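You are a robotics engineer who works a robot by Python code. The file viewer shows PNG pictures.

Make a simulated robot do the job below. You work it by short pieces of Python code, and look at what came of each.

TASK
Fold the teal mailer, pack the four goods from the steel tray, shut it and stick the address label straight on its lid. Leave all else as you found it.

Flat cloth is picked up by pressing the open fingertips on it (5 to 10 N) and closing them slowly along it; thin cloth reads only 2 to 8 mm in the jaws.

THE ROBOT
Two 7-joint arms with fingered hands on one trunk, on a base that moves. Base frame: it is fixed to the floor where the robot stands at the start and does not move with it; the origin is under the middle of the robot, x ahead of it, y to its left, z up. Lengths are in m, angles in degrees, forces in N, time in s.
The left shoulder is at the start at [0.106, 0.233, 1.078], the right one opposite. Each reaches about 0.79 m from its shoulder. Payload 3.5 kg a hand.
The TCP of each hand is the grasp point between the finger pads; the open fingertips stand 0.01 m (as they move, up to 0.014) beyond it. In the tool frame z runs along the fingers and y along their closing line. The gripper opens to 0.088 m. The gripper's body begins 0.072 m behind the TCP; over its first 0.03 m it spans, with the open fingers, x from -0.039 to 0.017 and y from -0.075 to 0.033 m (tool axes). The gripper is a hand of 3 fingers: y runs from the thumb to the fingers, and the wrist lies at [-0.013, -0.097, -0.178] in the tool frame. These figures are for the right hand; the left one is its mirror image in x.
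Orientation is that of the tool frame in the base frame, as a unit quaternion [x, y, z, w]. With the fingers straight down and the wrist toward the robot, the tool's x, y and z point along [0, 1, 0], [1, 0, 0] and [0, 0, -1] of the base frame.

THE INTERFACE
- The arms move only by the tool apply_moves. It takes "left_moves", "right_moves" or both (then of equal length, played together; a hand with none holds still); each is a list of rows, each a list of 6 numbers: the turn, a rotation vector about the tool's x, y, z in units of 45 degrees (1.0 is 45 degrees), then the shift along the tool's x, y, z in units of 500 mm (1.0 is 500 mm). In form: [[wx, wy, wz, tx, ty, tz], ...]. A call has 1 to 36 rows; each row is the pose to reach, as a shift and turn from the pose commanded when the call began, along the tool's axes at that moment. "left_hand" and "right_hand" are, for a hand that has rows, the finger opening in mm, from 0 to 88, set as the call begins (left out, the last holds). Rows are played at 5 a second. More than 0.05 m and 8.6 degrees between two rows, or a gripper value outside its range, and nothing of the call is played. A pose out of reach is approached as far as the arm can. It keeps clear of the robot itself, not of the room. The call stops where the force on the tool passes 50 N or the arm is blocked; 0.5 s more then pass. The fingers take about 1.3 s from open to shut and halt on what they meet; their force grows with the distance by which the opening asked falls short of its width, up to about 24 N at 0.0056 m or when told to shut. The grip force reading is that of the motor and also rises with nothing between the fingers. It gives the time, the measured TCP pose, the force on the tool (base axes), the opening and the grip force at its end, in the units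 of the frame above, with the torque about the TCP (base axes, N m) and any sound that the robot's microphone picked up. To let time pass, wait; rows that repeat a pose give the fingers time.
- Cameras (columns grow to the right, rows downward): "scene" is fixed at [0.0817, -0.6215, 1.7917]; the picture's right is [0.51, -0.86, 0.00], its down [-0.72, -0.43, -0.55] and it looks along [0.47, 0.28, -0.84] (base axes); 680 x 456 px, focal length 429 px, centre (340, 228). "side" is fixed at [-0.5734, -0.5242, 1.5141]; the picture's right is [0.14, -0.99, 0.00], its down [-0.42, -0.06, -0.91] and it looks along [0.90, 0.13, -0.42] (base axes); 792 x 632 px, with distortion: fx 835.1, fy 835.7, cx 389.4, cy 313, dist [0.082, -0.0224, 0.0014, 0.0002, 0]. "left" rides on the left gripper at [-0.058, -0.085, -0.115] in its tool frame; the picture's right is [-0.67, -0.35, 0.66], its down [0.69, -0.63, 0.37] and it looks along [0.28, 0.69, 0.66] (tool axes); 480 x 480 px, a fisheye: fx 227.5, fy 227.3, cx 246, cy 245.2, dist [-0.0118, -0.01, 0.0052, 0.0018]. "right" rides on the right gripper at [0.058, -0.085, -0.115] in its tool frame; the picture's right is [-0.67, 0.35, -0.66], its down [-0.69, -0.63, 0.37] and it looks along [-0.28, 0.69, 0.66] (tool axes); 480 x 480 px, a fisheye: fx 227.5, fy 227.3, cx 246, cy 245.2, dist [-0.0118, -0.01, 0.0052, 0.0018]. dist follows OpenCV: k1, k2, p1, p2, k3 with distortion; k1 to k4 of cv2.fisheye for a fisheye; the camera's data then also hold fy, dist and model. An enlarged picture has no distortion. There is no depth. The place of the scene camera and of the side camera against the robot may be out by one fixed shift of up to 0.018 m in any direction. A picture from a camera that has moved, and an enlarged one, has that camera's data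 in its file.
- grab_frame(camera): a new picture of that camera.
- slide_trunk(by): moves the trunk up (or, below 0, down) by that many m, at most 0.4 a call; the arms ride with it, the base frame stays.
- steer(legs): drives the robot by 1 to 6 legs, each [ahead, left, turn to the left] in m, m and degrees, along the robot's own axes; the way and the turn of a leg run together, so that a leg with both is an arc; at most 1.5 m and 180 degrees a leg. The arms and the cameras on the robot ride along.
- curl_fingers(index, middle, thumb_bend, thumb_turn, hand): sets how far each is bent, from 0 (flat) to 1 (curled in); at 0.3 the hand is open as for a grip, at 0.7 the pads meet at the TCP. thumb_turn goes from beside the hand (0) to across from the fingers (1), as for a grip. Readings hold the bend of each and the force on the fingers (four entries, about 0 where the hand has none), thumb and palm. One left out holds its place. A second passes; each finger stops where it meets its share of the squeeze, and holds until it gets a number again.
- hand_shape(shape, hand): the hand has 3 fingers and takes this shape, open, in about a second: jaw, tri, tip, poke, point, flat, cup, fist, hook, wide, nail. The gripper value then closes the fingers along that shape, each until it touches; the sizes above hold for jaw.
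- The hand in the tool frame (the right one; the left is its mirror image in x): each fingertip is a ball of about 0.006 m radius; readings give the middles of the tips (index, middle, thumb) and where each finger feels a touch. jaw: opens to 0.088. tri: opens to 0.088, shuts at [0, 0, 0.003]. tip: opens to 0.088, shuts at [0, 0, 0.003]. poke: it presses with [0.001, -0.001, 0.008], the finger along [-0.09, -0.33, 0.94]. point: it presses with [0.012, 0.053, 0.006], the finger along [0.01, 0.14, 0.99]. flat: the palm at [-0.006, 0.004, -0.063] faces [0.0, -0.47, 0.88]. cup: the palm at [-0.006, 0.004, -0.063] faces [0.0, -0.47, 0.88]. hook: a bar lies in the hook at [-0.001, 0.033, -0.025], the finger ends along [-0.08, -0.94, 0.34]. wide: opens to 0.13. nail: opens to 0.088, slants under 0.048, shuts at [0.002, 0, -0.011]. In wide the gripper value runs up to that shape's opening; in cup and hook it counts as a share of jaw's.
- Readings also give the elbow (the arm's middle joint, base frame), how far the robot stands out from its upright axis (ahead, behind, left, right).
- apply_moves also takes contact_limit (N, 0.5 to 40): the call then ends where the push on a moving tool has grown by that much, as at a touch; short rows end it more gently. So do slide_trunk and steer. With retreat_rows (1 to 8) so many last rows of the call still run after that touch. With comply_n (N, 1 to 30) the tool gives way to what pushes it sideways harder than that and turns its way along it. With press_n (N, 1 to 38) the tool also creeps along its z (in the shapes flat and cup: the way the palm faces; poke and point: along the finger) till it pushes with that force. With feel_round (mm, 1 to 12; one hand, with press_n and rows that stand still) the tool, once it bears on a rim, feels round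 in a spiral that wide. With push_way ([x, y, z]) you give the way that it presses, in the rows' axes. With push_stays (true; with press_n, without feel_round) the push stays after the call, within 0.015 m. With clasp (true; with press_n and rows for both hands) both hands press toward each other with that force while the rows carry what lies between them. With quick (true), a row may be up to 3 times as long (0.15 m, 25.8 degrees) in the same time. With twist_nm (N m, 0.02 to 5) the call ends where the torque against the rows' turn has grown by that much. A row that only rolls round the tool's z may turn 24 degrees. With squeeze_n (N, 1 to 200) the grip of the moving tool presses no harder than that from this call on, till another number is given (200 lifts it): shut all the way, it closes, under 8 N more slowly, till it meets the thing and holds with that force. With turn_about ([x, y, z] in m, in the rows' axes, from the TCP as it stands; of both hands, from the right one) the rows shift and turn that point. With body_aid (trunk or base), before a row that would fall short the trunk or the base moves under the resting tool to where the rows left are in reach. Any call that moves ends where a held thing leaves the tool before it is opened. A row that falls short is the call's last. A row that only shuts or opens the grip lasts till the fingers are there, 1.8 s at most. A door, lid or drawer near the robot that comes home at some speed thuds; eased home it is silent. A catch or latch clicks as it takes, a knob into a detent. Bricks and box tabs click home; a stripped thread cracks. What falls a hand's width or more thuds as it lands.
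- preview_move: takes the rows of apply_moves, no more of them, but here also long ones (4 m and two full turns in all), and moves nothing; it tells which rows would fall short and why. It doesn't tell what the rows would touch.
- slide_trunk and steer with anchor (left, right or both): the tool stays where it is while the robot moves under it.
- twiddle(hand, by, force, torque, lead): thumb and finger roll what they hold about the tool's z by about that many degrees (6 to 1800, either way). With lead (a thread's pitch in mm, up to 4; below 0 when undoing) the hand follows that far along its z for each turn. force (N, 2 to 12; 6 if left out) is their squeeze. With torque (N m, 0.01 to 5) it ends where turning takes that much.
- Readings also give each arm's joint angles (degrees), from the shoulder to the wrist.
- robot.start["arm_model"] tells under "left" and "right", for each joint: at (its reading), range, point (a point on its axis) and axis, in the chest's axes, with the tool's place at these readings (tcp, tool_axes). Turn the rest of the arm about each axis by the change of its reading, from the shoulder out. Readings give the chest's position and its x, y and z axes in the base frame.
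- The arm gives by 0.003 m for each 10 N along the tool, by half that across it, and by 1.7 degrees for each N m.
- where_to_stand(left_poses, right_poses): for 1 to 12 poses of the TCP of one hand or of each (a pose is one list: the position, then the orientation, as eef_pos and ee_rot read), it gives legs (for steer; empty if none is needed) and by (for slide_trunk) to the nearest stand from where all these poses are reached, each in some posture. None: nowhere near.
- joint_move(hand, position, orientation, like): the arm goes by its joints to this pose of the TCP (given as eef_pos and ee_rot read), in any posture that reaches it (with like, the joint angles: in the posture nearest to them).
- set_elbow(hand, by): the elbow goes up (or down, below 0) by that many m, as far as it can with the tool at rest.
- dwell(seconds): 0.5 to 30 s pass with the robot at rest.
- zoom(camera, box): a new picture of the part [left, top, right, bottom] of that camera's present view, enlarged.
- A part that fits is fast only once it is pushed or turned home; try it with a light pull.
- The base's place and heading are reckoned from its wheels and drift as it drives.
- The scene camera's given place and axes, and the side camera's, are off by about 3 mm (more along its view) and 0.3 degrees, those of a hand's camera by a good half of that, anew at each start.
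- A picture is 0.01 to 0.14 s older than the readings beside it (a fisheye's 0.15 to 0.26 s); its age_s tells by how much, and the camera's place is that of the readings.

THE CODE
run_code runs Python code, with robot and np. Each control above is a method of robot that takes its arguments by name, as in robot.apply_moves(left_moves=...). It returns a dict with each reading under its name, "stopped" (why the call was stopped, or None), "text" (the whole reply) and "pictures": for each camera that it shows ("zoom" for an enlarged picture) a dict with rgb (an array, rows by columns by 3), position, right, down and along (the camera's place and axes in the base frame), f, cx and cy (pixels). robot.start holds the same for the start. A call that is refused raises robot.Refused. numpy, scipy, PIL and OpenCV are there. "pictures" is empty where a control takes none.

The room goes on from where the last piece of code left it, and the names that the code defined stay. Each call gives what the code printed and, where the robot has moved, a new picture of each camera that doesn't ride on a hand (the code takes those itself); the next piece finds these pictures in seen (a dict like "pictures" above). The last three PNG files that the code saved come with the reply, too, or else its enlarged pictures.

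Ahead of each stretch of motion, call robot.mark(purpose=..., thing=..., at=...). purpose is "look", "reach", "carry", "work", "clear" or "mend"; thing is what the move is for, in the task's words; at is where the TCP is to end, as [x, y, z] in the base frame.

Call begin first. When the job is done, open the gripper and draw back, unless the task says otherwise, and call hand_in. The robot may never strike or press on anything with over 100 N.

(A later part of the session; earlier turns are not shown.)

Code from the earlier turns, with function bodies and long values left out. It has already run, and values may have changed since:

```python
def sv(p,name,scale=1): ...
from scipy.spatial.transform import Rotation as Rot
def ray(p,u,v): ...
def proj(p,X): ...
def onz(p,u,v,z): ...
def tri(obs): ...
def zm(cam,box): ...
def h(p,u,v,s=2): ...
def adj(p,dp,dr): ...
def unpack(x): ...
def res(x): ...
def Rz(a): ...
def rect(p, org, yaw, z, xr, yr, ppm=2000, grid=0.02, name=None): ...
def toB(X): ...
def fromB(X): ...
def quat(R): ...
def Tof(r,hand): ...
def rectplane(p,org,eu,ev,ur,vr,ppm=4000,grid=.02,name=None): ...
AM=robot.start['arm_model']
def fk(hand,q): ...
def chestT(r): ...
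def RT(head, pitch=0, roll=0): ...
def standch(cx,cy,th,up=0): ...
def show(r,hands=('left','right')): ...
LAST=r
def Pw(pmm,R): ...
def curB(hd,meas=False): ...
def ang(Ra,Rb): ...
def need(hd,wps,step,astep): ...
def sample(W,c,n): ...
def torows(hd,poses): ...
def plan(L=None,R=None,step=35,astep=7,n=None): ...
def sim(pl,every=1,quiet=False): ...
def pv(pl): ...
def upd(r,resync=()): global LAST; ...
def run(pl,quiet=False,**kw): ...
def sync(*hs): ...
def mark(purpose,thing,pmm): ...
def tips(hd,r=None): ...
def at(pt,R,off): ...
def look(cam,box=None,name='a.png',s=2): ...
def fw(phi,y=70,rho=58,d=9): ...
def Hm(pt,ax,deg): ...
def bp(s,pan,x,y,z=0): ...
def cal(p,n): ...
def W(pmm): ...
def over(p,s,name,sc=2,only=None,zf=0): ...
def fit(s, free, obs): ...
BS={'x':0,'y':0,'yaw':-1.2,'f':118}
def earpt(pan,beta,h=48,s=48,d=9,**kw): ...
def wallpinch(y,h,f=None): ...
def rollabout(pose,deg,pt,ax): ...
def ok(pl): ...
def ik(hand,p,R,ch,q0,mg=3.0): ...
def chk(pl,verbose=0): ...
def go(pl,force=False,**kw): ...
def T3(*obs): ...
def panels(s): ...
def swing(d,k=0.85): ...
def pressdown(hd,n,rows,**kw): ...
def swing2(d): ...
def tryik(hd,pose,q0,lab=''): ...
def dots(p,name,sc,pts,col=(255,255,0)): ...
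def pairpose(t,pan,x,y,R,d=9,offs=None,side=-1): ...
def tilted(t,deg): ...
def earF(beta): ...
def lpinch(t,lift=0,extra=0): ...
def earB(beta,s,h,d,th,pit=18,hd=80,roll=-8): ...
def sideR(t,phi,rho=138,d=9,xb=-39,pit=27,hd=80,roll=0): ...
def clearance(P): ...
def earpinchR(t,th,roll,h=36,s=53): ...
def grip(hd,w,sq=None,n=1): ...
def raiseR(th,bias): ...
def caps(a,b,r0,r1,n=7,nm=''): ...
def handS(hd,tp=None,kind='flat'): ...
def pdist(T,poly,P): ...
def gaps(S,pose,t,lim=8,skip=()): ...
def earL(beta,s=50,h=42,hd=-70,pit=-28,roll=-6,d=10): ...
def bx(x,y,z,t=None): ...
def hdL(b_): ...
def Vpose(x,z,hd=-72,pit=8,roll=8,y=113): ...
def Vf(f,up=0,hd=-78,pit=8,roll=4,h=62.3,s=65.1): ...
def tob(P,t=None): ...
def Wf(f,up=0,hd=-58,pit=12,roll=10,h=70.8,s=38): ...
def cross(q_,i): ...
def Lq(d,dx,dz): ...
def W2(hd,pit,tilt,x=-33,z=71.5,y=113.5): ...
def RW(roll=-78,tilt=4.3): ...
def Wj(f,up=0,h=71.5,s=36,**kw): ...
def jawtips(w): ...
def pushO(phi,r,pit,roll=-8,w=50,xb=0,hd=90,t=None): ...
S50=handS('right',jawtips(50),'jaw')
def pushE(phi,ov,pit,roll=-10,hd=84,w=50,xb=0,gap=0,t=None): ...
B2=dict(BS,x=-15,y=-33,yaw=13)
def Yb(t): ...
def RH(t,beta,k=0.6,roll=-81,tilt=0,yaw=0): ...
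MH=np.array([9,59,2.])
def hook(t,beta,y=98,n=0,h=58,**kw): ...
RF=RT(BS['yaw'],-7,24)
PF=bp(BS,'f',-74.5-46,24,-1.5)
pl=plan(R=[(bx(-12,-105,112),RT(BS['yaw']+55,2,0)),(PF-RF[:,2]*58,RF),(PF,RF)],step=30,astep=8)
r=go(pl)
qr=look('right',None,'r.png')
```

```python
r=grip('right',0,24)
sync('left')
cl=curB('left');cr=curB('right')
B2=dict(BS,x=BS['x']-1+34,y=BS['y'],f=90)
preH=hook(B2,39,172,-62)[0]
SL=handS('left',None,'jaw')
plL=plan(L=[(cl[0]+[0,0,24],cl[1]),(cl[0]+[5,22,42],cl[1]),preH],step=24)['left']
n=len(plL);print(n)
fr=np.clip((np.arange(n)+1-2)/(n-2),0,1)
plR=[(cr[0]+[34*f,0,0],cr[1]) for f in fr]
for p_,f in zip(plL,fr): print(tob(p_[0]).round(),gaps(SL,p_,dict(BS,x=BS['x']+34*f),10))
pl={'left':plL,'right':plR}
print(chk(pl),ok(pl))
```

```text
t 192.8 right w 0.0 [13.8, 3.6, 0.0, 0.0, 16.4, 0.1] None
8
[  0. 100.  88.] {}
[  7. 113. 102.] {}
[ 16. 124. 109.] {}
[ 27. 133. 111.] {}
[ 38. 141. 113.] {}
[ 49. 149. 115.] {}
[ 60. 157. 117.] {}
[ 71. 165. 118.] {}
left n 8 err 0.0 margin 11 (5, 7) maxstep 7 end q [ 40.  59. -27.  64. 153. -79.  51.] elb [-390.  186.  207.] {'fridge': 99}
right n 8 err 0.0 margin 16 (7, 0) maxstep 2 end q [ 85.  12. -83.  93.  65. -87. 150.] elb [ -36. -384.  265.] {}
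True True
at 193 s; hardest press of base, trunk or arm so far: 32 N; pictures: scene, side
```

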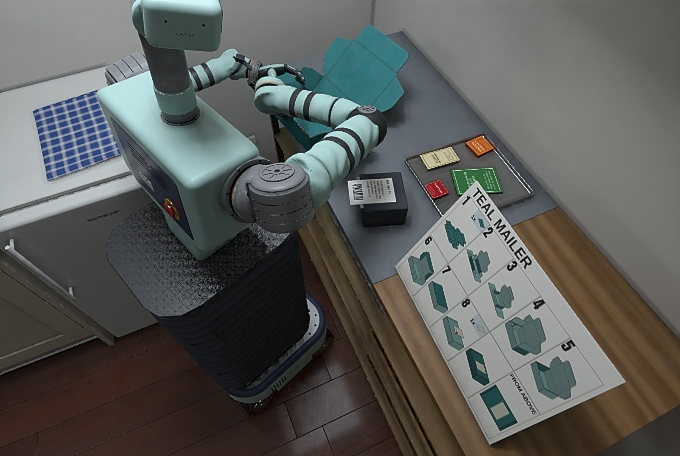

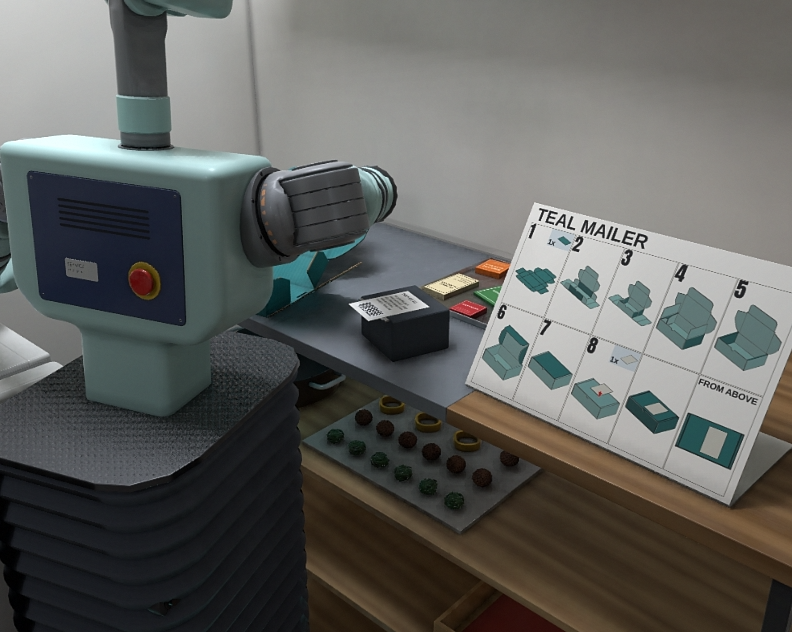

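```python
preH=hook(B2,39,170,-62,roll=-75)[0]
plL=plan(L=[(cl[0]+[0,0,24],cl[1]),(cl[0]+[5,22,42],cl[1]),preH],n=8,step=24)['left']
mark('mend','back wall of the mailer',preH[0])
r=go({'left':plL,'right':plR})
r=robot.curl_fingers(index=0.22,middle=0.22,thumb_bend=0.22,thumb_turn=1.0,hand='left');upd(r)
print(r['left_fingertips'],r['left_bend'],r['right_finger forces'])
print(curB('left')[0]-curB('left',True)[0])
sync('left')
BS.update(B2)
qr=look('right',None,'r.png');over(qr,BS,'r.png',2)
ql=look('left',None,'l.png');over(ql,BS,'l.png',2)
ps=look('scene',[270,20,420,170],'s.png',2);over(ps,BS,'s.png',2)
```

```text
left n 8 err 0.0 margin 14 (5, 7) maxstep 7 end q [ 43.  60. -29.  64. 150. -81.  52.] elb [-383.  188.  217.] {'fridge': 99}
right n 8 err 0.0 margin 16 (7, 0) maxstep 2 end q [ 85.  12. -83.  93.  65. -87. 150.] elb [ -36. -384.  265.] {}
  ! left off by 3.8 mm 1.2 deg
  ! right off by 3.4 mm 0.3 deg
t 195.1 stopped: None
  left B mm [-16.6 140.2 115. ] F [-0.3  0.1 -0.2] w 66.5 g 0.1 elb [-387.  183.  206.] q [ 40.  60. -25.  66. 148. -81.  52.]
  right B mm [-95.  -24.9  46.5] F [ 0.3 -0.2  0.3] w 0.0 g 24.3 elb [ -33. -385.  266.] q [ 85.  11. -83.  95.  65. -89. 152.]
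   left joints allow a turn about the tool's z of: [60.0, -70.0] | right joints allow a turn about the tool's z of: [20.0, -180.0] | hardest press of base, trunk or arm so far: 32 N | stops so far: 1
[[-0.0061, 0.0576, -0.0022], [0.0096, 0.0604, 0.0015], [0.0001, -0.0567, -0.0018]] [0.23, 0.22, 0.24, 0.96] [15.7, 7.5, 0.0, 0.0, 23.4, 0.1]
[3.0116 0.2133 5.0168]
at 196 s; hardest press of base, trunk or arm so far: 32 N; pictures: scene, side, r.png, l.png, s.png
```

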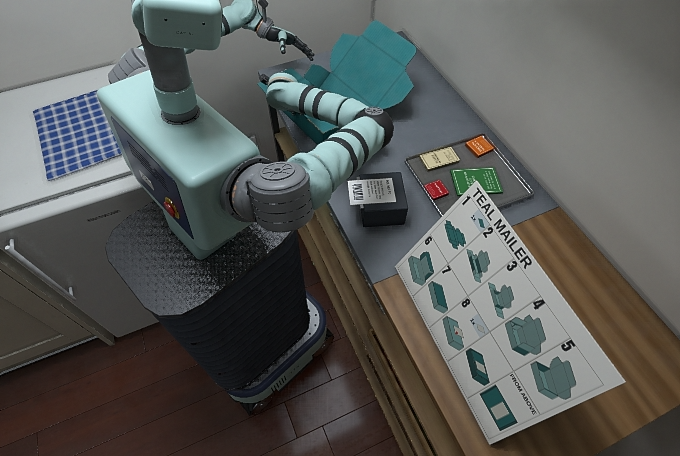

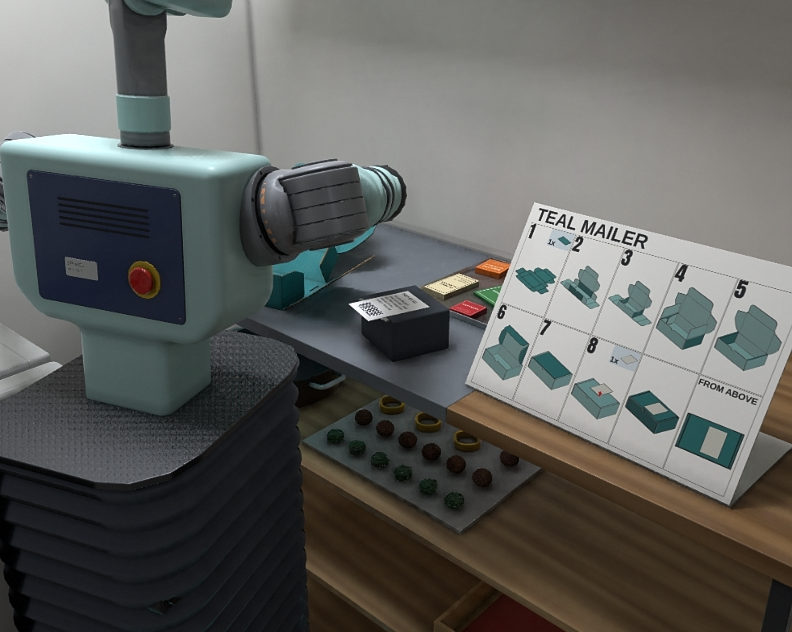

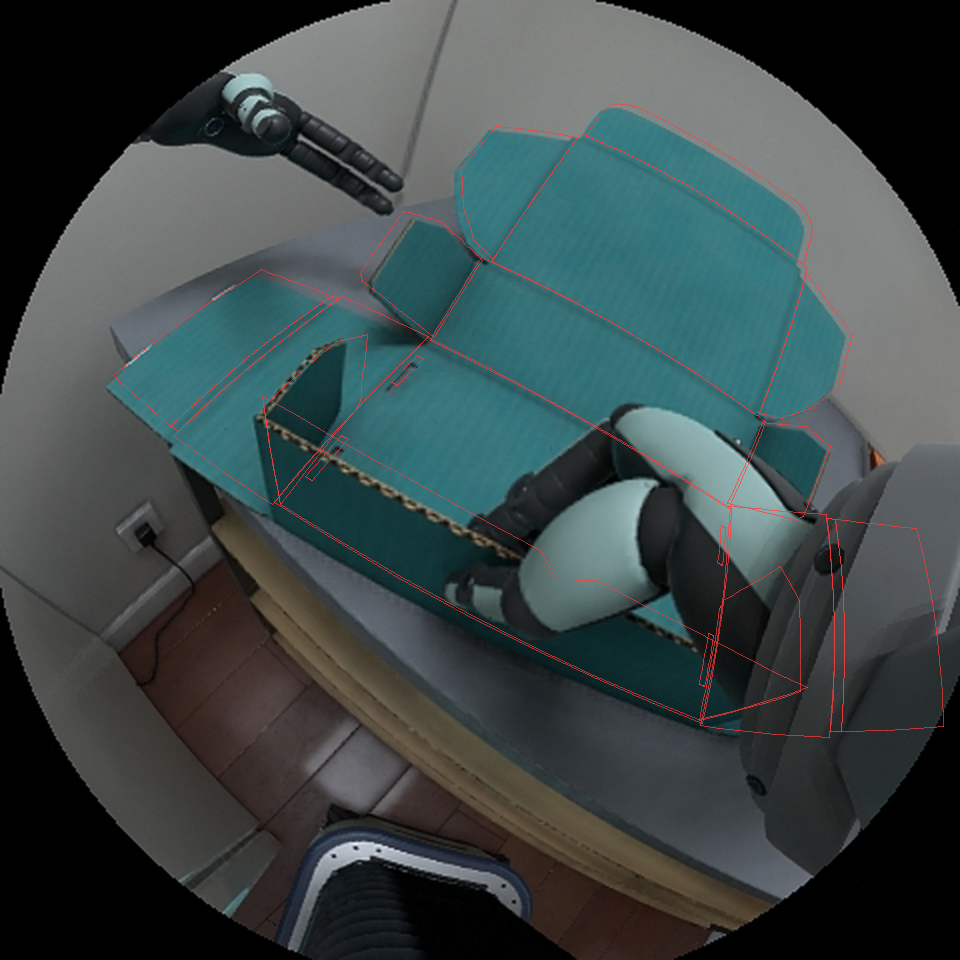

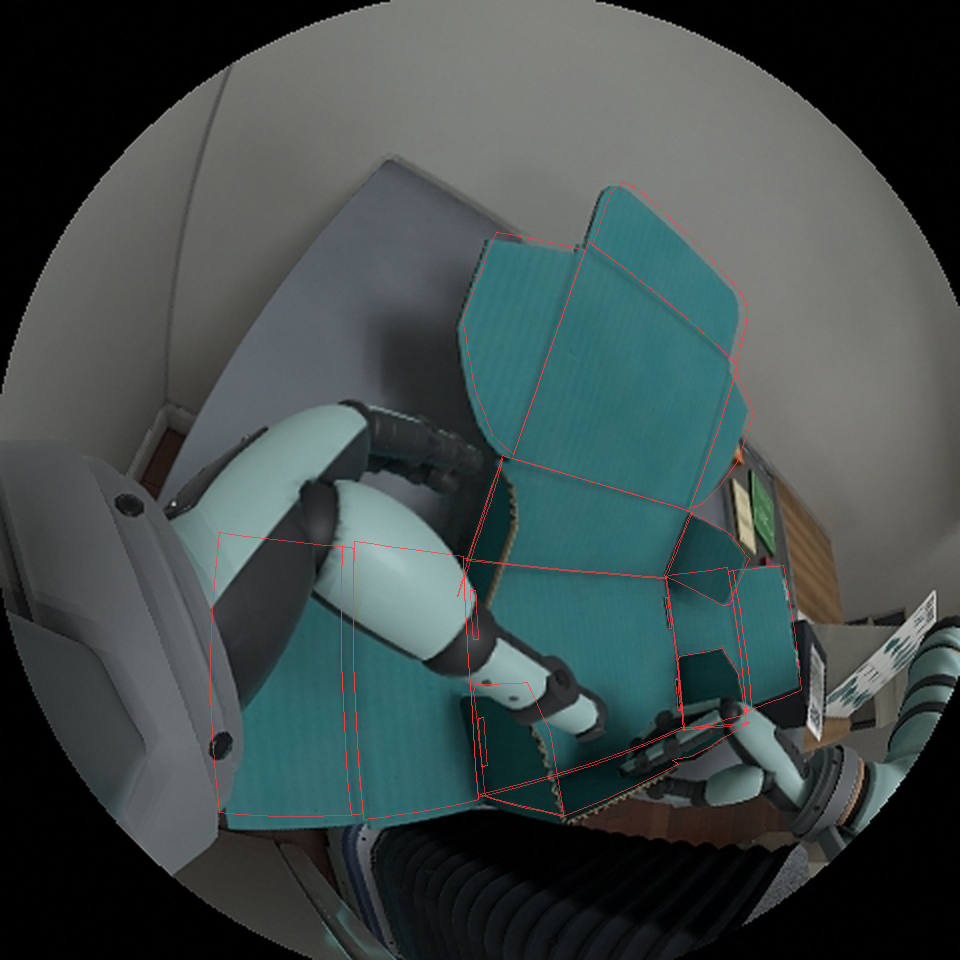

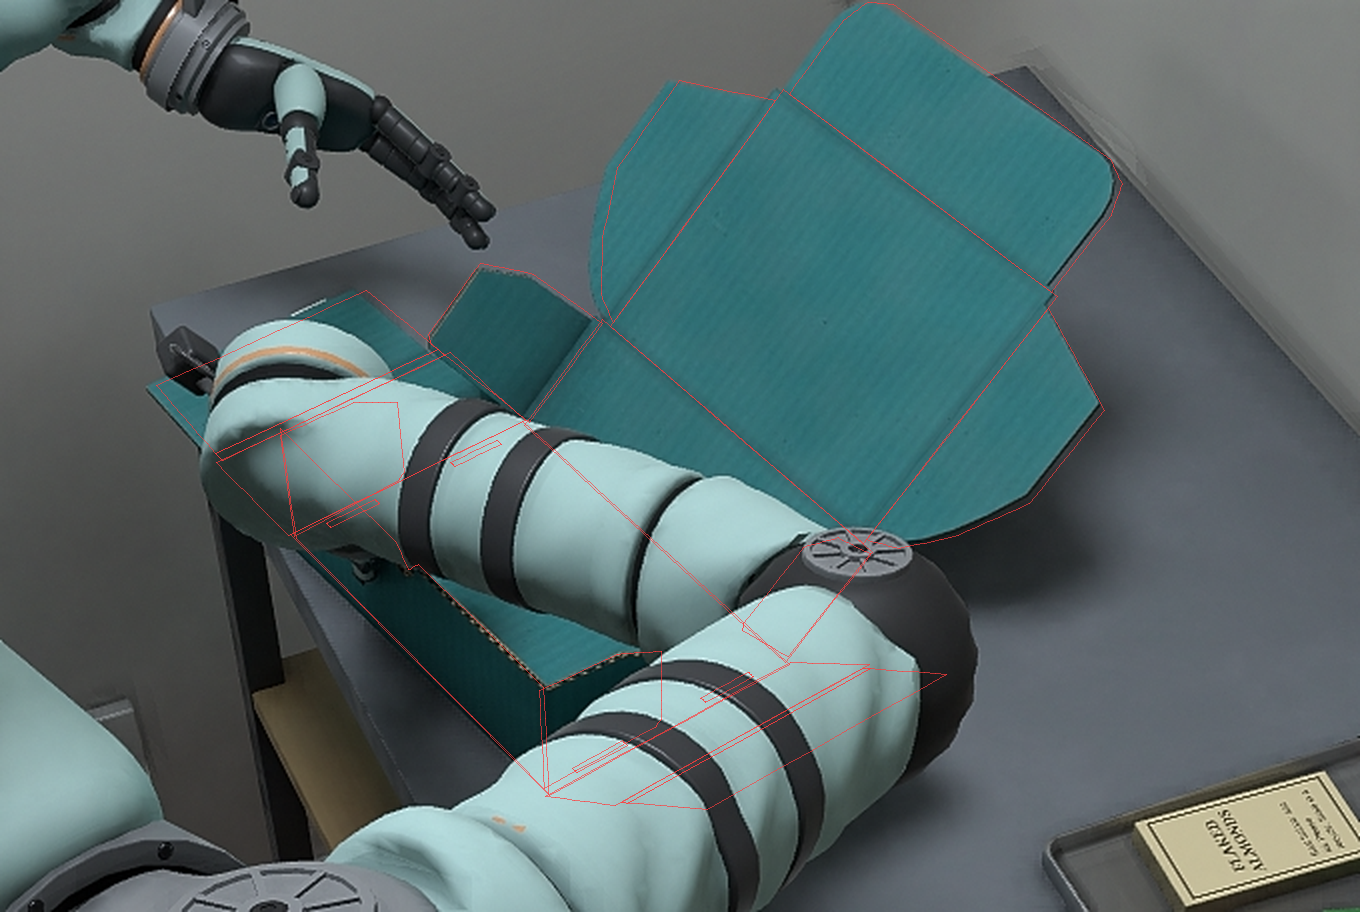

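```python
t=dict(BS,efL=78,ebL=62)
obs=[(qr,2,'f',-144.5,113,-1.5,257,415),(qr,2,'oL',-69,260,0,108,386),(qr,2,'oL',-76,186.5,0,172,452),(qr,2,'b',75.5,113,0,431,340),(qr,2,'efL',-126,184,0,345,341),(qr,2,'ebL',125,184,0,416,221),(qr,2,'ebL',80,184,0,371,288),(qr,2,'b',142.5,-113,0,765,424),
     (ql,2,'b',75.5,-111.5,0,667,577),(ql,2,'f',-144.5,113,-1.5,568,821),(ql,2,'lid',288.5,105.5,0,584,244),(ql,2,'oL',-76,186.5,0,358,826),(ql,2,'b',142.5,113,0,500,460),(ql,2,'ebL',125,184,0,514,517),(ql,2,'efL',-81,184,0,463,698),
     (ps,2,'lid',288.5,105.5,0,778,89),(ps,2,'lid',288.5,-105.5,0,1052,289),(ps,2,'ebL',125,184,0,483,268),(ps,2,'ebL',80,184,0,432,339),(ps,2,'b',142.5,113,0,597,316),(ps,2,'f',-144.5,-113,-1.5,546,688)]
fit(t,['x','y','yaw','b','f','ebL','efL','lid'],obs)
BS.update(t)
LH=np.array(LAST['left_fingertips'])*1000;MH=LH[1];print(LH)
def wideS(tp):
    S=[];K=[np.array([-8,22,-57.]),np.array([10,24,-56.])]
    for i,nm in enumerate(('index','middle')):
        d=tp[i]+[0,-3,-18];e=d+[0,-13,-19];S+=caps(tp[i],d,6,7,4,nm)+caps(d,e,7,8,3,nm)+caps(e,K[i],8,9,4,nm)
    d=tp[2]+[0,2,-19];S+=caps(tp[2],d,6,6.5,4,'thumb')+caps(d,np.array([-3,-48,-58.]),7,9,5,'thumb')+caps(np.array([-3,-48,-58.]),np.array([-12,-35,-80.]),12,14,3,'thumb')
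    S+=caps(np.array([2,12,-70.]),np.array([6,-40,-105.]),17,20,4,'palm')
    return S+[(np.array([10,-62,-130.]),42,'flange'),(np.array([-62,-92,-122.]),21,'cam'),(np.array([13,-97,-178.]),48,'wrist')]
SW=wideS(LH)
for beta,y,n,ro in[(39,160,-45,-75),(39,142,-18,-75),(39,128,5,-75),(39,101,5,-76),(45,101,0,-76),(55,101,0,-77),(65,101,0,-78),(75,101,0,-79),(85,101,0,-80),(90,101,0,-80)]:
    po,u=hook(BS,beta,y,n,roll=ro,k=0.6,tilt=-0)
    print(beta,y,n,'thumb',tob(po[0]+po[1]@LH[2]).round(),'mid',tob(po[0]+po[1]@LH[1]).round(),gaps(SW,po,u,9))
```

```text
{'x': -17.4, 'y': -35.0, 'yaw': 13.6, 'b': 38.1, 'f': 91.0, 'ebL': 66.2, 'efL': 79.1, 'lid': 1.7} res [2.6 1.  3.7 1.9 3.4 4.4 5.6 1.7 2.1 0.9 1.2 6.  0.8 2.1 2.3 1.7 2.6 1.8 2.6 3.1 1.3]
[[ -6.1  57.6  -2.2]
 [  9.6  60.4   1.5]
 [  0.1 -56.7  -1.8]]
39 160 -45 thumb [ -0. 161. 135.] mid [ 95. 160.  67.] {}
39 142 -18 thumb [ 17. 143. 114.] mid [112. 142.  46.] {}
39 128 5 thumb [ 31. 129.  97.] mid [127. 128.  28.] {'ebL:index': 8, 'dL:index': 2}
39 101 5 thumb [ 31. 102.  97.] mid [127. 101.  28.] {'b:index': -1, 'b:middle': 1, 'lid:index': -5, 'lid:middle': 7, 'ebL:index': 1, 'ebL:middle': 2, 'dL:index': -7, 'dL:middle': 9}
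45 101 0 thumb [ 21. 102.  99.] mid [120. 101.  37.] {'b:index': -2, 'b:middle': -3, 'lid:index': -6, 'lid:middle': 4, 'ebL:index': 1, 'ebL:middle': -2, 'dL:index': -6, 'dL:middle': 6}
55 101 0 thumb [  8. 102.  96.] mid [113. 101.  45.] {'b:index': -2, 'b:middle': -3, 'lid:index': -6, 'lid:middle': 4, 'ebL:index': 2, 'ebL:middle': -2, 'dL:index': -7, 'dL:middle': 7}
65 101 0 thumb [ -5. 102.  91.] mid [105. 101.  51.] {'b:index': -1, 'b:middle': -3, 'lid:index': -5, 'lid:middle': 4, 'ebL:index': 2, 'ebL:middle': -2, 'dL:index': -7, 'dL:middle': 7}
75 101 0 thumb [-18. 102.  84.] mid [ 96. 101.  56.] {'b:index': -1, 'b:middle': -3, 'lid:index': -4, 'lid:middle': 4, 'ebL:index': 2, 'ebL:middle': -2, 'dL:index': -7, 'dL:middle': 7}
85 101 0 thumb [-30. 103.  75.] mid [ 87. 101.  59.] {'b:index': 0, 'b:middle': -3, 'lid:index': -3, 'lid:middle': 5, 'efL:thumb': 6, 'ebL:index': 2, 'ebL:middle': -2, 'dL:index': -7, 'dL:middle': 7}
90 101 0 thumb [-36. 103.  69.] mid [ 82. 101.  60.] {'b:index': 0, 'b:middle': -3, 'lid:index': -3, 'lid:middle': 4, 'efL:thumb': 0, 'ebL:index': 3, 'ebL:middle': -2, 'dL:index': -7, 'dL:middle': 7}
at 196 s; hardest press of base, trunk or arm so far: 32 N; pictures: none, as the robot has not moved
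```

```python
print(curB('right')[0]-curB('right',True)[0])
SF=[s for s in SW if s[2] in('index','middle')]
def hookc(t,beta,y=101,h=49,extra=0,**kw):
    for n in np.arange(-2,20,0.5):
        po,u=hook(t,beta,y,n,h,**kw);P=np.array([po[0]+po[1]@s[0] for s in SF]);T,poly=panels(u)['b']
        if (pdist(T,poly,P)-np.array([s[1] for s in SF])).min()>=0: break
    return hook(t,beta,y,n+extra,h,**kw)
def kwH(beta): return dict(roll=np.interp(beta,[39,90],[-75,-80]),k=0.5,tilt=-7.5)
A=[hook(BS,39,148,-22,49,**kwH(39))[0],hook(BS,39,130,7,49,**kwH(39))[0],hookc(BS,38,101,50,4,**kwH(39))[0]]
for beta in(38,50,62,74,84,90):
    po,u=hookc(BS,beta,**kwH(beta));print(beta,'thumb',tob(po[0]+po[1]@LH[2]).round(),'mid',tob(po[0]+po[1]@LH[1]).round(),gaps(SW,po,u,9))
plL=plan(L=A,step=18)['left'];n=len(plL)
for p_ in plL: print(tob(p_[0]).round(),gaps(SW,p_,BS,6))
cr=curB('right')
plR=[(cr[0]+[0,0,-6*min(1,(i+1)/3)],cr[1]) for i in range(n)]
mark('mend','back wall of the mailer',A[-1][0])
r=go({'left':plL,'right':plR})
print(r['left_finger forces'],r['right_finger forces'])
qr=look('right',None,'r.png');over(qr,BS,'r.png',2)
ql=look('left',None,'l.png')
```

```text
[ 2.8882 -0.973   1.1966]
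38 thumb [ 32. 102.  90.] mid [124. 101.  17.] {'b:index': 0, 'b:middle': 7, 'lid:index': 3, 'ebL:index': 0, 'ebL:middle': 7, 'dL:index': 3}
50 thumb [ 19. 102.  91.] mid [119. 101.  28.] {'b:index': 0, 'b:middle': 6, 'lid:index': 2, 'ebL:index': 0, 'ebL:middle': 6, 'dL:index': 2}
62 thumb [  5. 102.  90.] mid [111. 101.  37.] {'b:index': 0, 'b:middle': 5, 'lid:index': 2, 'ebL:index': 1, 'ebL:middle': 5, 'dL:index': 2}
74 thumb [-10. 102.  86.] mid [100. 101.  45.] {'b:index': 0, 'b:middle': 3, 'lid:index': 2, 'ebL:index': 1, 'ebL:middle': 4, 'dL:index': 1}
84 thumb [-23. 102.  80.] mid [ 91. 101.  49.] {'b:index': 0, 'b:middle': 2, 'lid:index': 2, 'ebL:index': 1, 'ebL:middle': 2, 'dL:index': 1}
90 thumb [-30. 103.  76.] mid [ 85. 101.  51.] {'b:index': 0, 'b:middle': 1, 'lid:index': 2, 'efL:thumb': 7, 'ebL:index': 1, 'ebL:middle': 2, 'dL:index': 1}
[ 48. 160. 101.] {}
[ 55. 150.  89.] {}
[ 64. 141.  77.] {}
[ 73. 131.  65.] {}
[ 79. 117.  59.] {'b:index': 3, 'ebL:index': 4}
[ 83. 100.  56.] {'b:index': 4, 'ebL:index': 4, 'dL:index': 3}
left n 6 err 0.0 margin 18 (5, 0) maxstep 3 end q [ 46.  47. -32.  58. 138. -74.  51.] elb [-334.  154.  181.] {}
right n 6 err 0.0 margin 22 (7, 0) maxstep 2 end q [ 84.  12. -84.  94.  64. -87. 150.] elb [ -35. -384.  261.] {}
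  ! right off by 3.7 mm 0.3 deg
t 197.8 stopped: None
  left B mm [38.5 83.2 57.2] F [-0.7 -0.2 -0.2] w 100.5 g 0.1 elb [-334.  152.  181.] q [ 46.  48. -31.  59. 138. -74.  52.]
  right B mm [-94.6 -25.6  44. ] F [ 0.5 -0.7 10.7] w 0.0 g 23.9 elb [ -31. -384.  260.] q [ 85.  11. -84.  94.  64. -89. 152.]
   left joints allow a turn about the tool's z of: [50.0, -60.0] | right joints allow a turn about the tool's z of: [30.0, -180.0] | hardest press of base, trunk or arm so far: 32 N | stops so far: 1
[0.0, 0.1, 0.0, 0.0, 0.0, 0.0] [17.5, 7.8, 0.0, 0.0, 25.9, 0.0]
at 198 s; hardest press of base, trunk or arm so far: 32 N; pictures: scene, side, r.png, l.png
```

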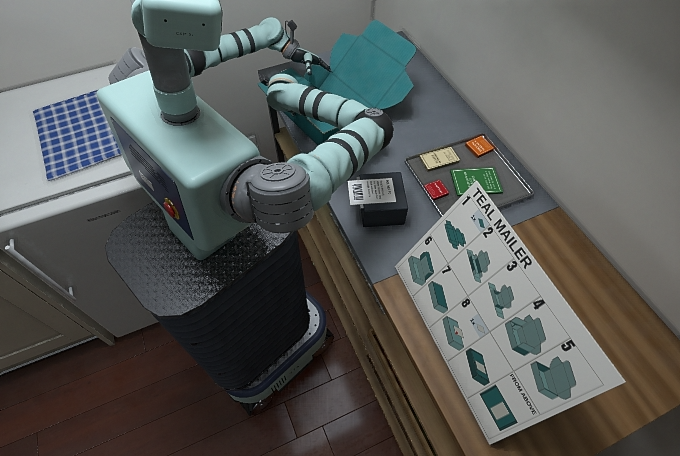

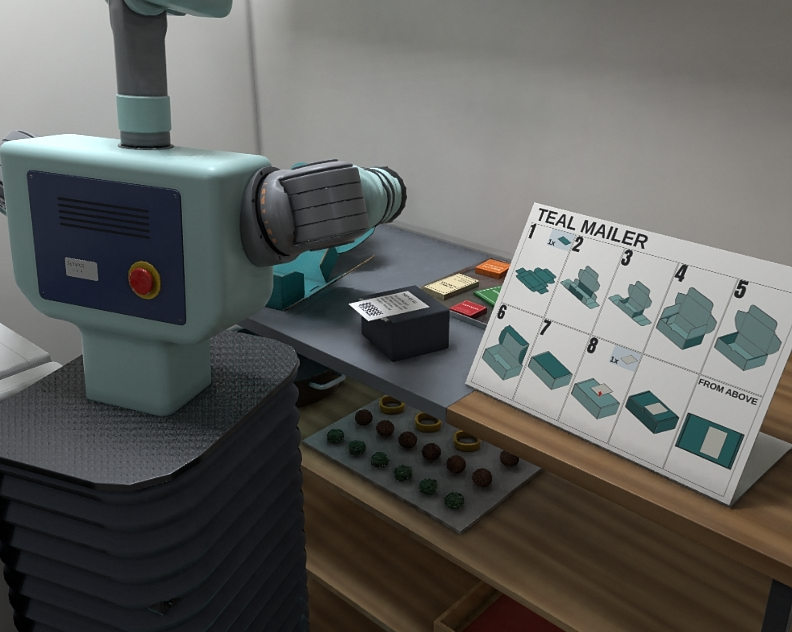

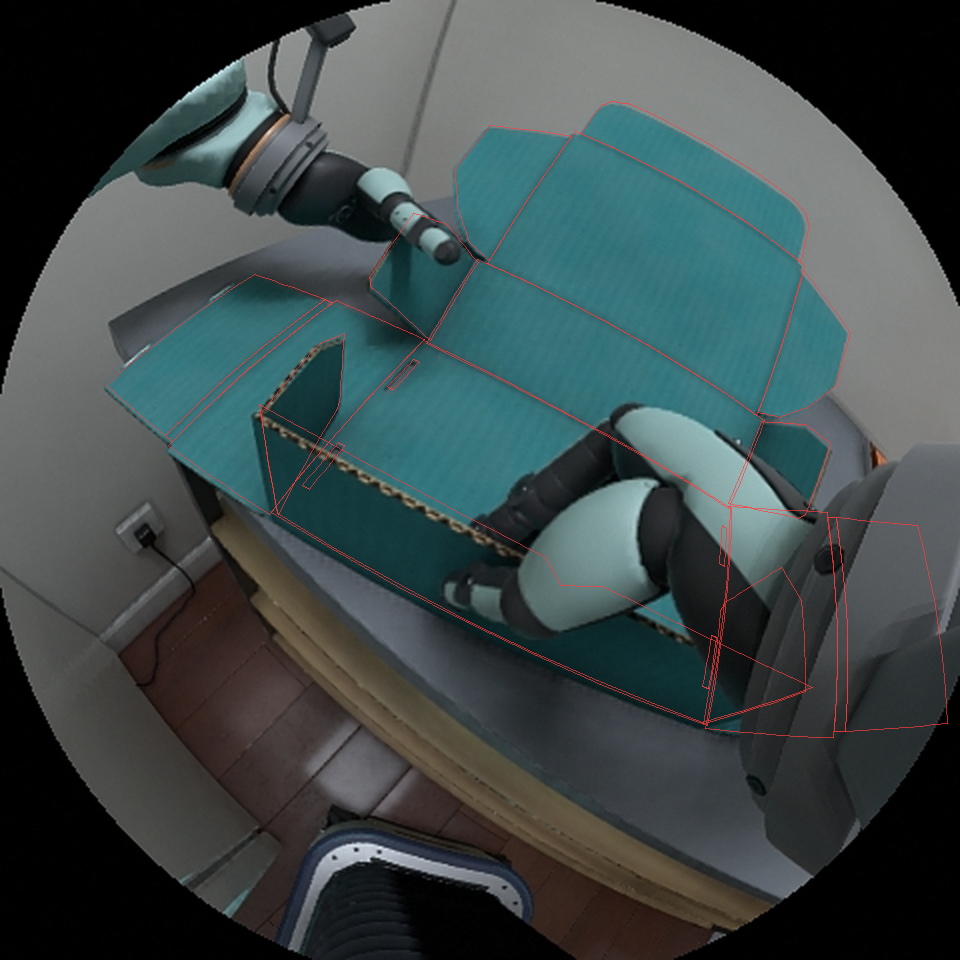

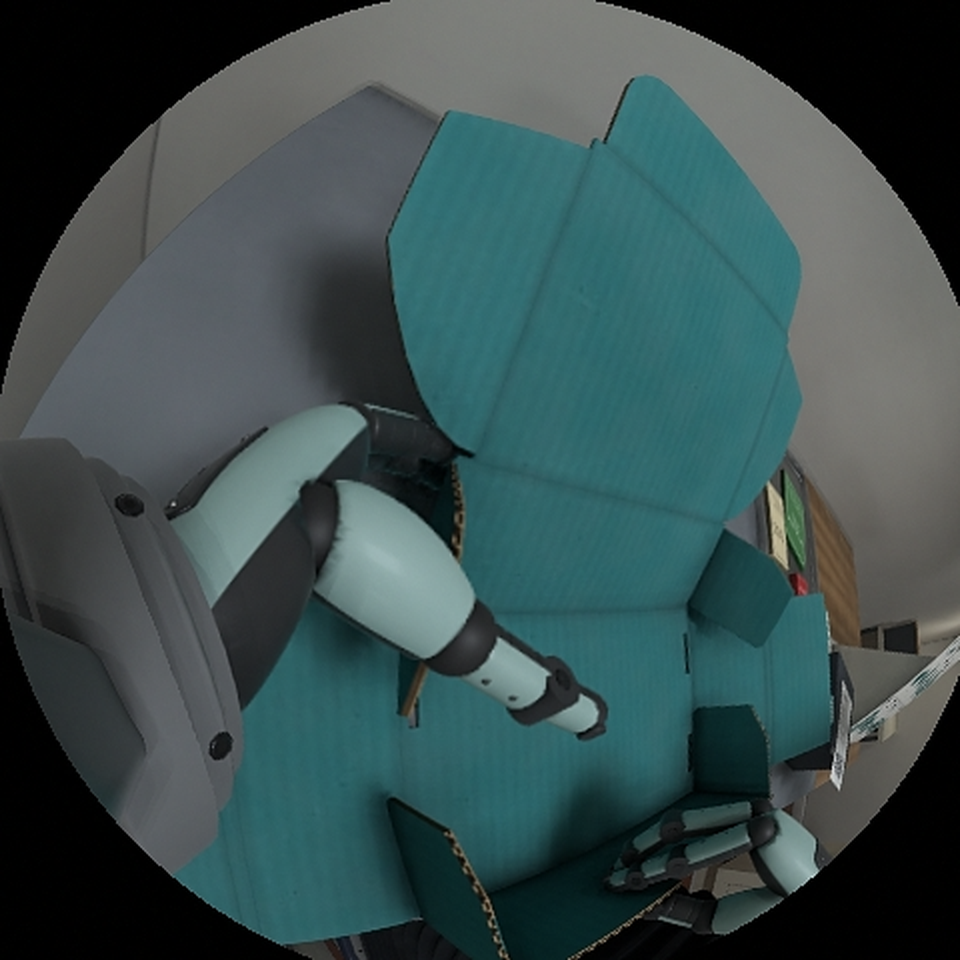

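```python
A=[hookc(BS,b_,101,np.interp(b_,[38,90],[50,48]),**kwH(b_))[0] for b_ in(39,48,58,68,77,84,89.5)]
pl={'left':A}
mark('work','back wall of the mailer',A[-1][0])
r=go(pl)
print(r['left_finger forces'],r['left_touch'],r['right_finger forces'],r['right_force'],r['right_ft_torque'])
BS.update(b=89.5,ebR=80)
qr=look('right',None,'r.png');over(qr,BS,'r.png',2)
ql=look('left',None,'l.png');over(ql,BS,'l.png',2)
ps=look('scene',[270,20,420,170],'s.png',2);over(ps,BS,'s.png',2)
```

```text
left n 7 err 0.0 margin 25 (5, 6) maxstep 5 end q [ 24.  45. -13.  78. 139. -62.  25.] elb [-422.  139.  123.] {'fridge': 101, 'table': 102}
t 199.7 stopped: None
  left B mm [-15.   68.8  69. ] F [ 1.8  1.5 -0.9] w 107.1 g 1.3 elb [-423.  141.  122.] q [ 24.  46. -13.  79. 138. -61.  26.]
   left joints allow a turn about the tool's z of: [70.0, -110.0] | hardest press of base, trunk or arm so far: 32 N | stops so far: 1
[3.0, 0.0, 0.0, 0.0, 0.1, 0.1] [[-0.0067, 0.0551, -0.0144], None, None] [18.0, 7.1, 0.0, 0.1, 27.0, 0.1] [-2.5, -1.4, 10.6] [0.02, 0.02, -0.02]
at 200 s; hardest press of base, trunk or arm so far: 32 N; pictures: scene, side, r.png, l.png, s.png
```

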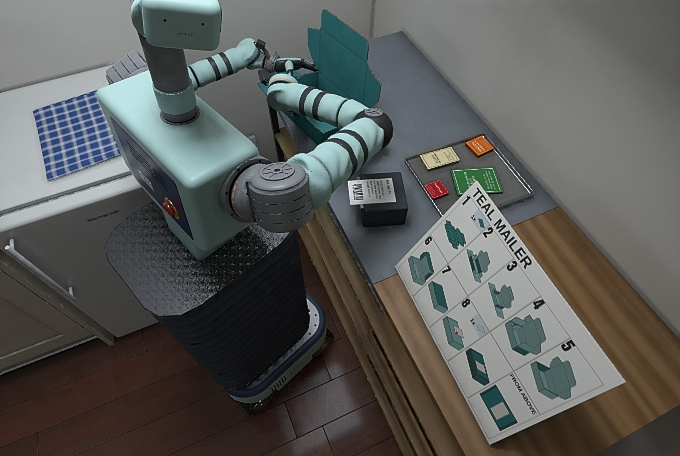

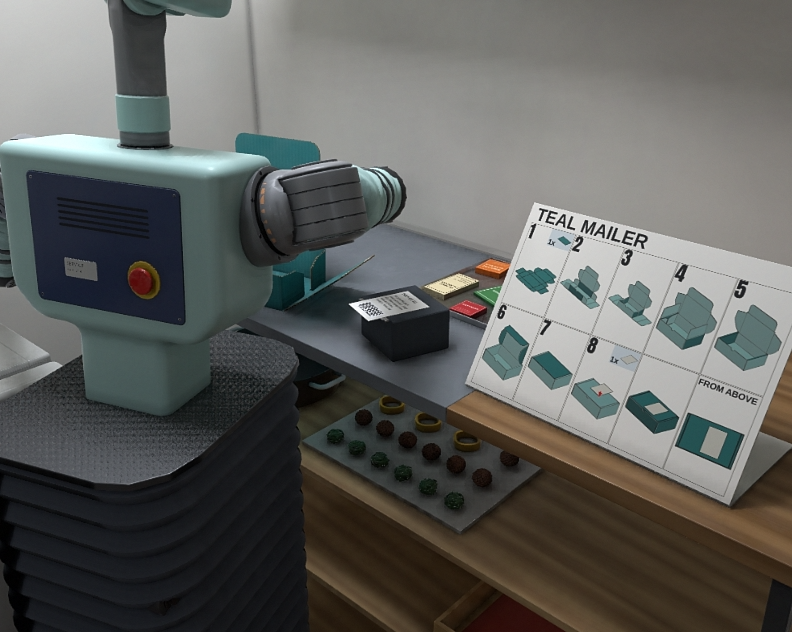

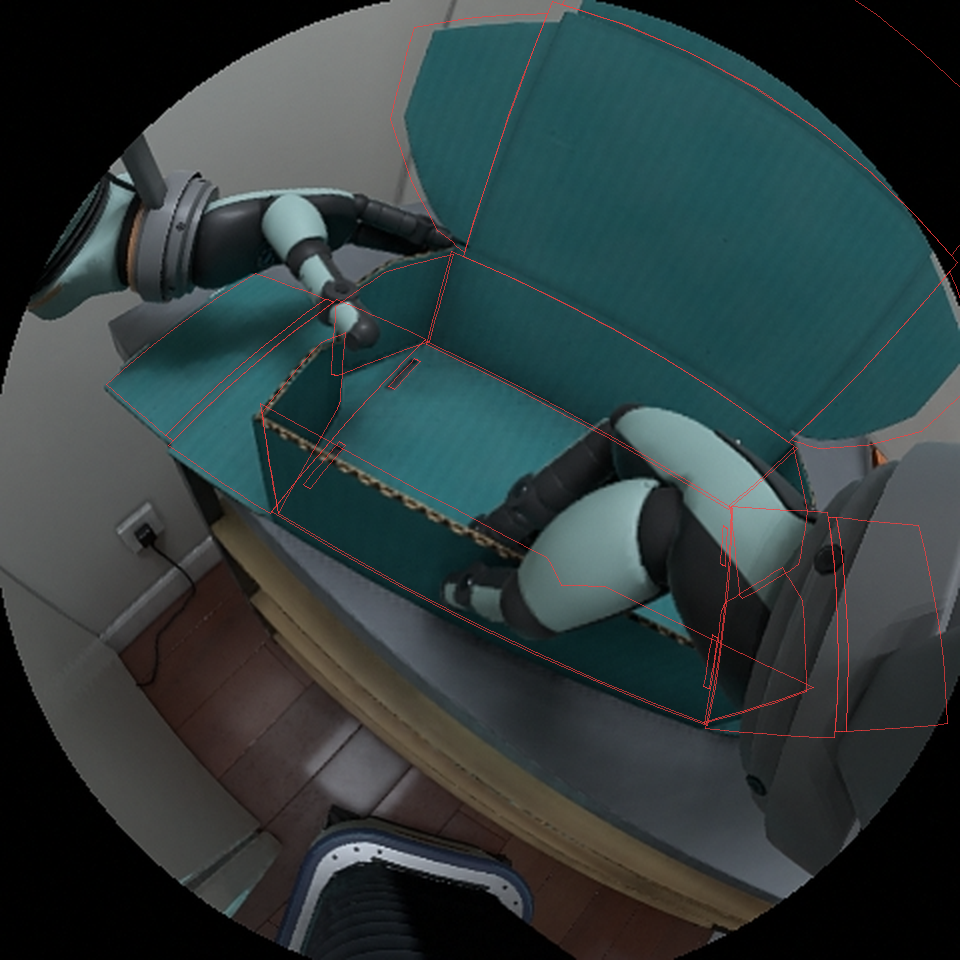

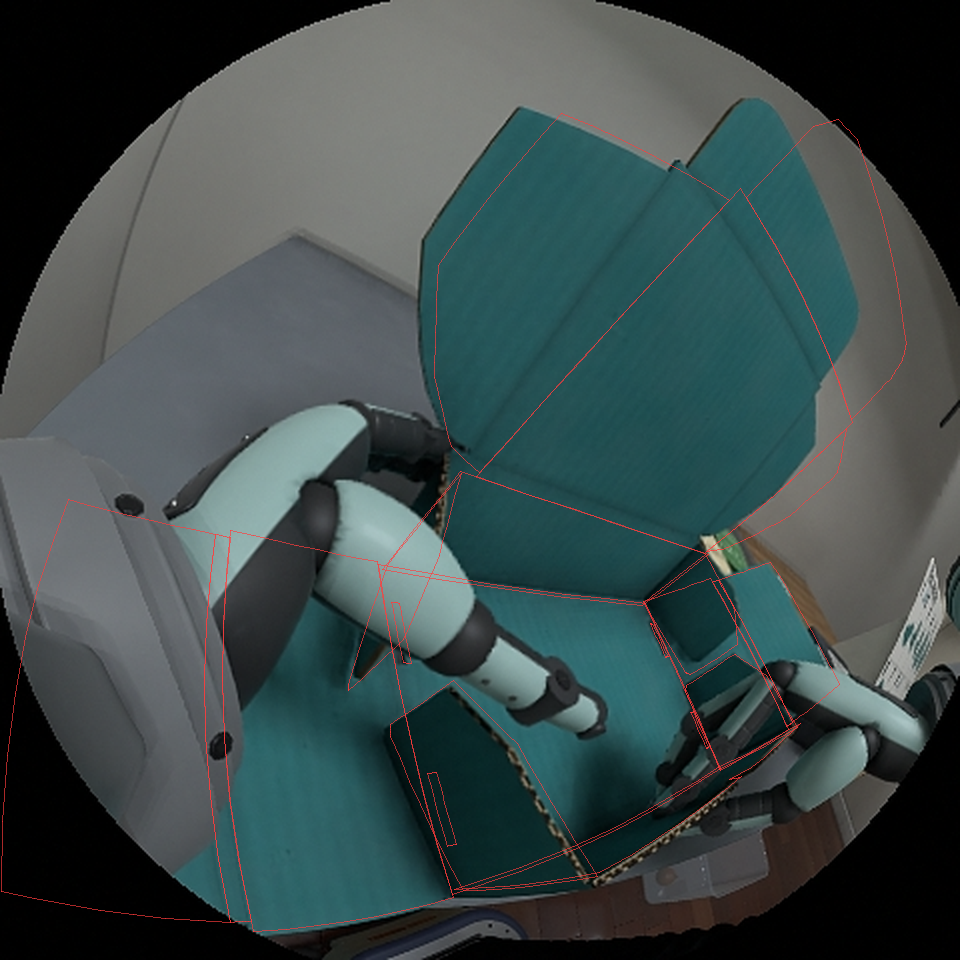

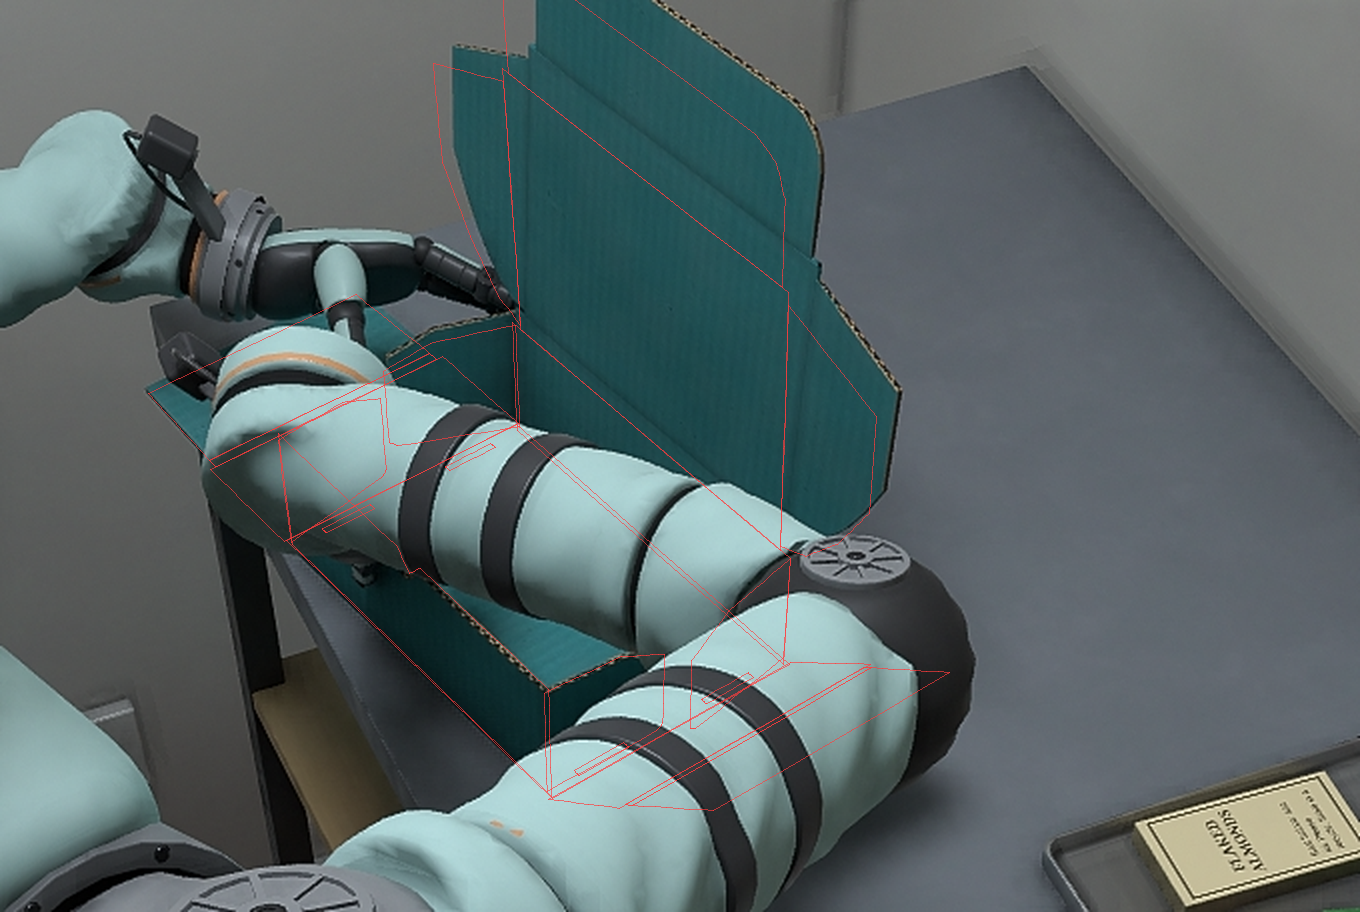

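```python
t=dict(BS,b=83)
obs=[(qr,2,'f',-144.5,113,-1.5,257,415),(qr,2,'oL',-69,260,0,108,386),(qr,2,'b',75.5,113,0,431,340),(qr,2,'efL',-126,184,0,345,341),(qr,2,'dL',261,166,0,435,31),(qr,2,'lid',288.5,105.5,0,562,12),
     (ql,2,'b',75.5,-111.5,0,643,599),(ql,2,'f',-144.5,113,-1.5,594,885),(ql,2,'lid',288.5,105.5,0,679,162),(ql,2,'oL',-76,186.5,0,243,933),(ql,2,'b',142.5,113,0,450,453),(ql,2,'efL',-81,184,0,386,728),(ql,2,'efL',-126,184,0,450,687),(ql,2,'dL',261,166,0,520,108),(ql,2,'ebL',80,184,0,358,677),
     (ps,2,'lid',288.5,105.5,0,530,46),(ps,2,'lid',288.5,-105.5,0,818,263),(ps,2,'dR',261,-166,0,899,391),(ps,2,'b',142.5,113,0,520,313),(ps,2,'f',-144.5,-113,-1.5,546,690),(ps,2,'ebL',125,184,0,388,357)]
fit(t,['x','y','yaw','b','f','ebL','efL','lid'],obs)
p,R=curB('left',True);print(tob(p+R@np.array(LAST['left_touch'][0])*1000,t).round(1),[tob(x,t).round(1) for x in tips('left')],LAST['left_fingertips'],curB('left')[0]-p)
```

```text
{'x': -17.7, 'y': -32.2, 'yaw': 13.9, 'b': 82.6, 'f': 91.0, 'ebL': 68.5, 'efL': 80.6, 'lid': 3.0} res [4.1 3.1 5.3 4.1 3.5 1.9 3.6 1.2 5.7 1.1 1.2 1.7 2.2 1.5 2.5 3.6 4.3 4.2 0.7 1.5 1.5]
[ 82.8 110.2  70.5] [array([ 92.5, 101.7,  66.1]), array([86.9, 98.4, 51.5]), array([-28.5,  98.5,  78.1])] [[-0.0052, 0.0654, -0.0055], [0.0092, 0.0618, 0.0004], [-0.0013, -0.0561, -0.0011]] [-0.0024  0.48   -1.8079]
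at 200 s; hardest press of base, trunk or arm so far: 32 N; pictures: none, as the robot has not moved
```

```python
BS.update(t)
c=curB('left');D=lambda x,y,z: bx(x,y,z)-bx(0,0,0)
rows=[(c[0]+D(-7,0,-2),c[1]),(c[0]+D(-7.5,-1,-4),c[1]),(c[0]+D(-7.5,-2.5,-4),c[1]),(c[0]+D(-7.5,-4,-4),c[1])]+[(c[0]+D(-7.5,-4,-4),c[1])]*3
mark('work','front-left ear of the mailer',rows[-1][0]+[0,0,-6])
r=pressdown('left',13,rows)
print(r['left_finger forces'],r['left_touch'],r['left_fingertips'],r['right_force'],r['right_ft_torque'])
p,R=curB('left',True)
for x in r['left_touch']:
    if x is not None: print(tob(p+R@np.array(x)*1000).round(1))
BS.update(b=88,efL=86)
qr=look('right',None,'r.png');over(qr,BS,'r.png',2)
ql=look('left',None,'l.png');over(ql,BS,'l.png',2)
ps=look('scene',[270,20,420,170],'s.png',2);over(ps,BS,'s.png',2)
```

```text
t 201.8 stopped: None
  left B mm [-20.4  66.8  51.8] F [5.  5.9 4.5] w 92.8 g 4.1 elb [-426.  132.  117.] q [ 22.  44. -13.  78. 138. -62.  23.]
   left joints allow a turn about the tool's z of: [60.0, -110.0] | hardest press of base, trunk or arm so far: 32 N | stops so far: 1
[6.8, 0.0, 0.0, 0.0, 0.7, 0.0] [[-0.0091, 0.0477, -0.0134], None, [0.0065, -0.0436, -0.0287]] [[-0.0089, 0.0604, -0.0035], [0.0092, 0.0618, 0.0004], [0.0009, -0.0471, 0.0016]] [-4.0, -0.3, 10.3] [0.05, 0.02, -0.01]
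[ 70.  108.3  56.7]
[-22.2 126.1  56.1]
at 202 s; hardest press of base, trunk or arm so far: 32 N; pictures: scene, side, r.png, l.png, s.png
```

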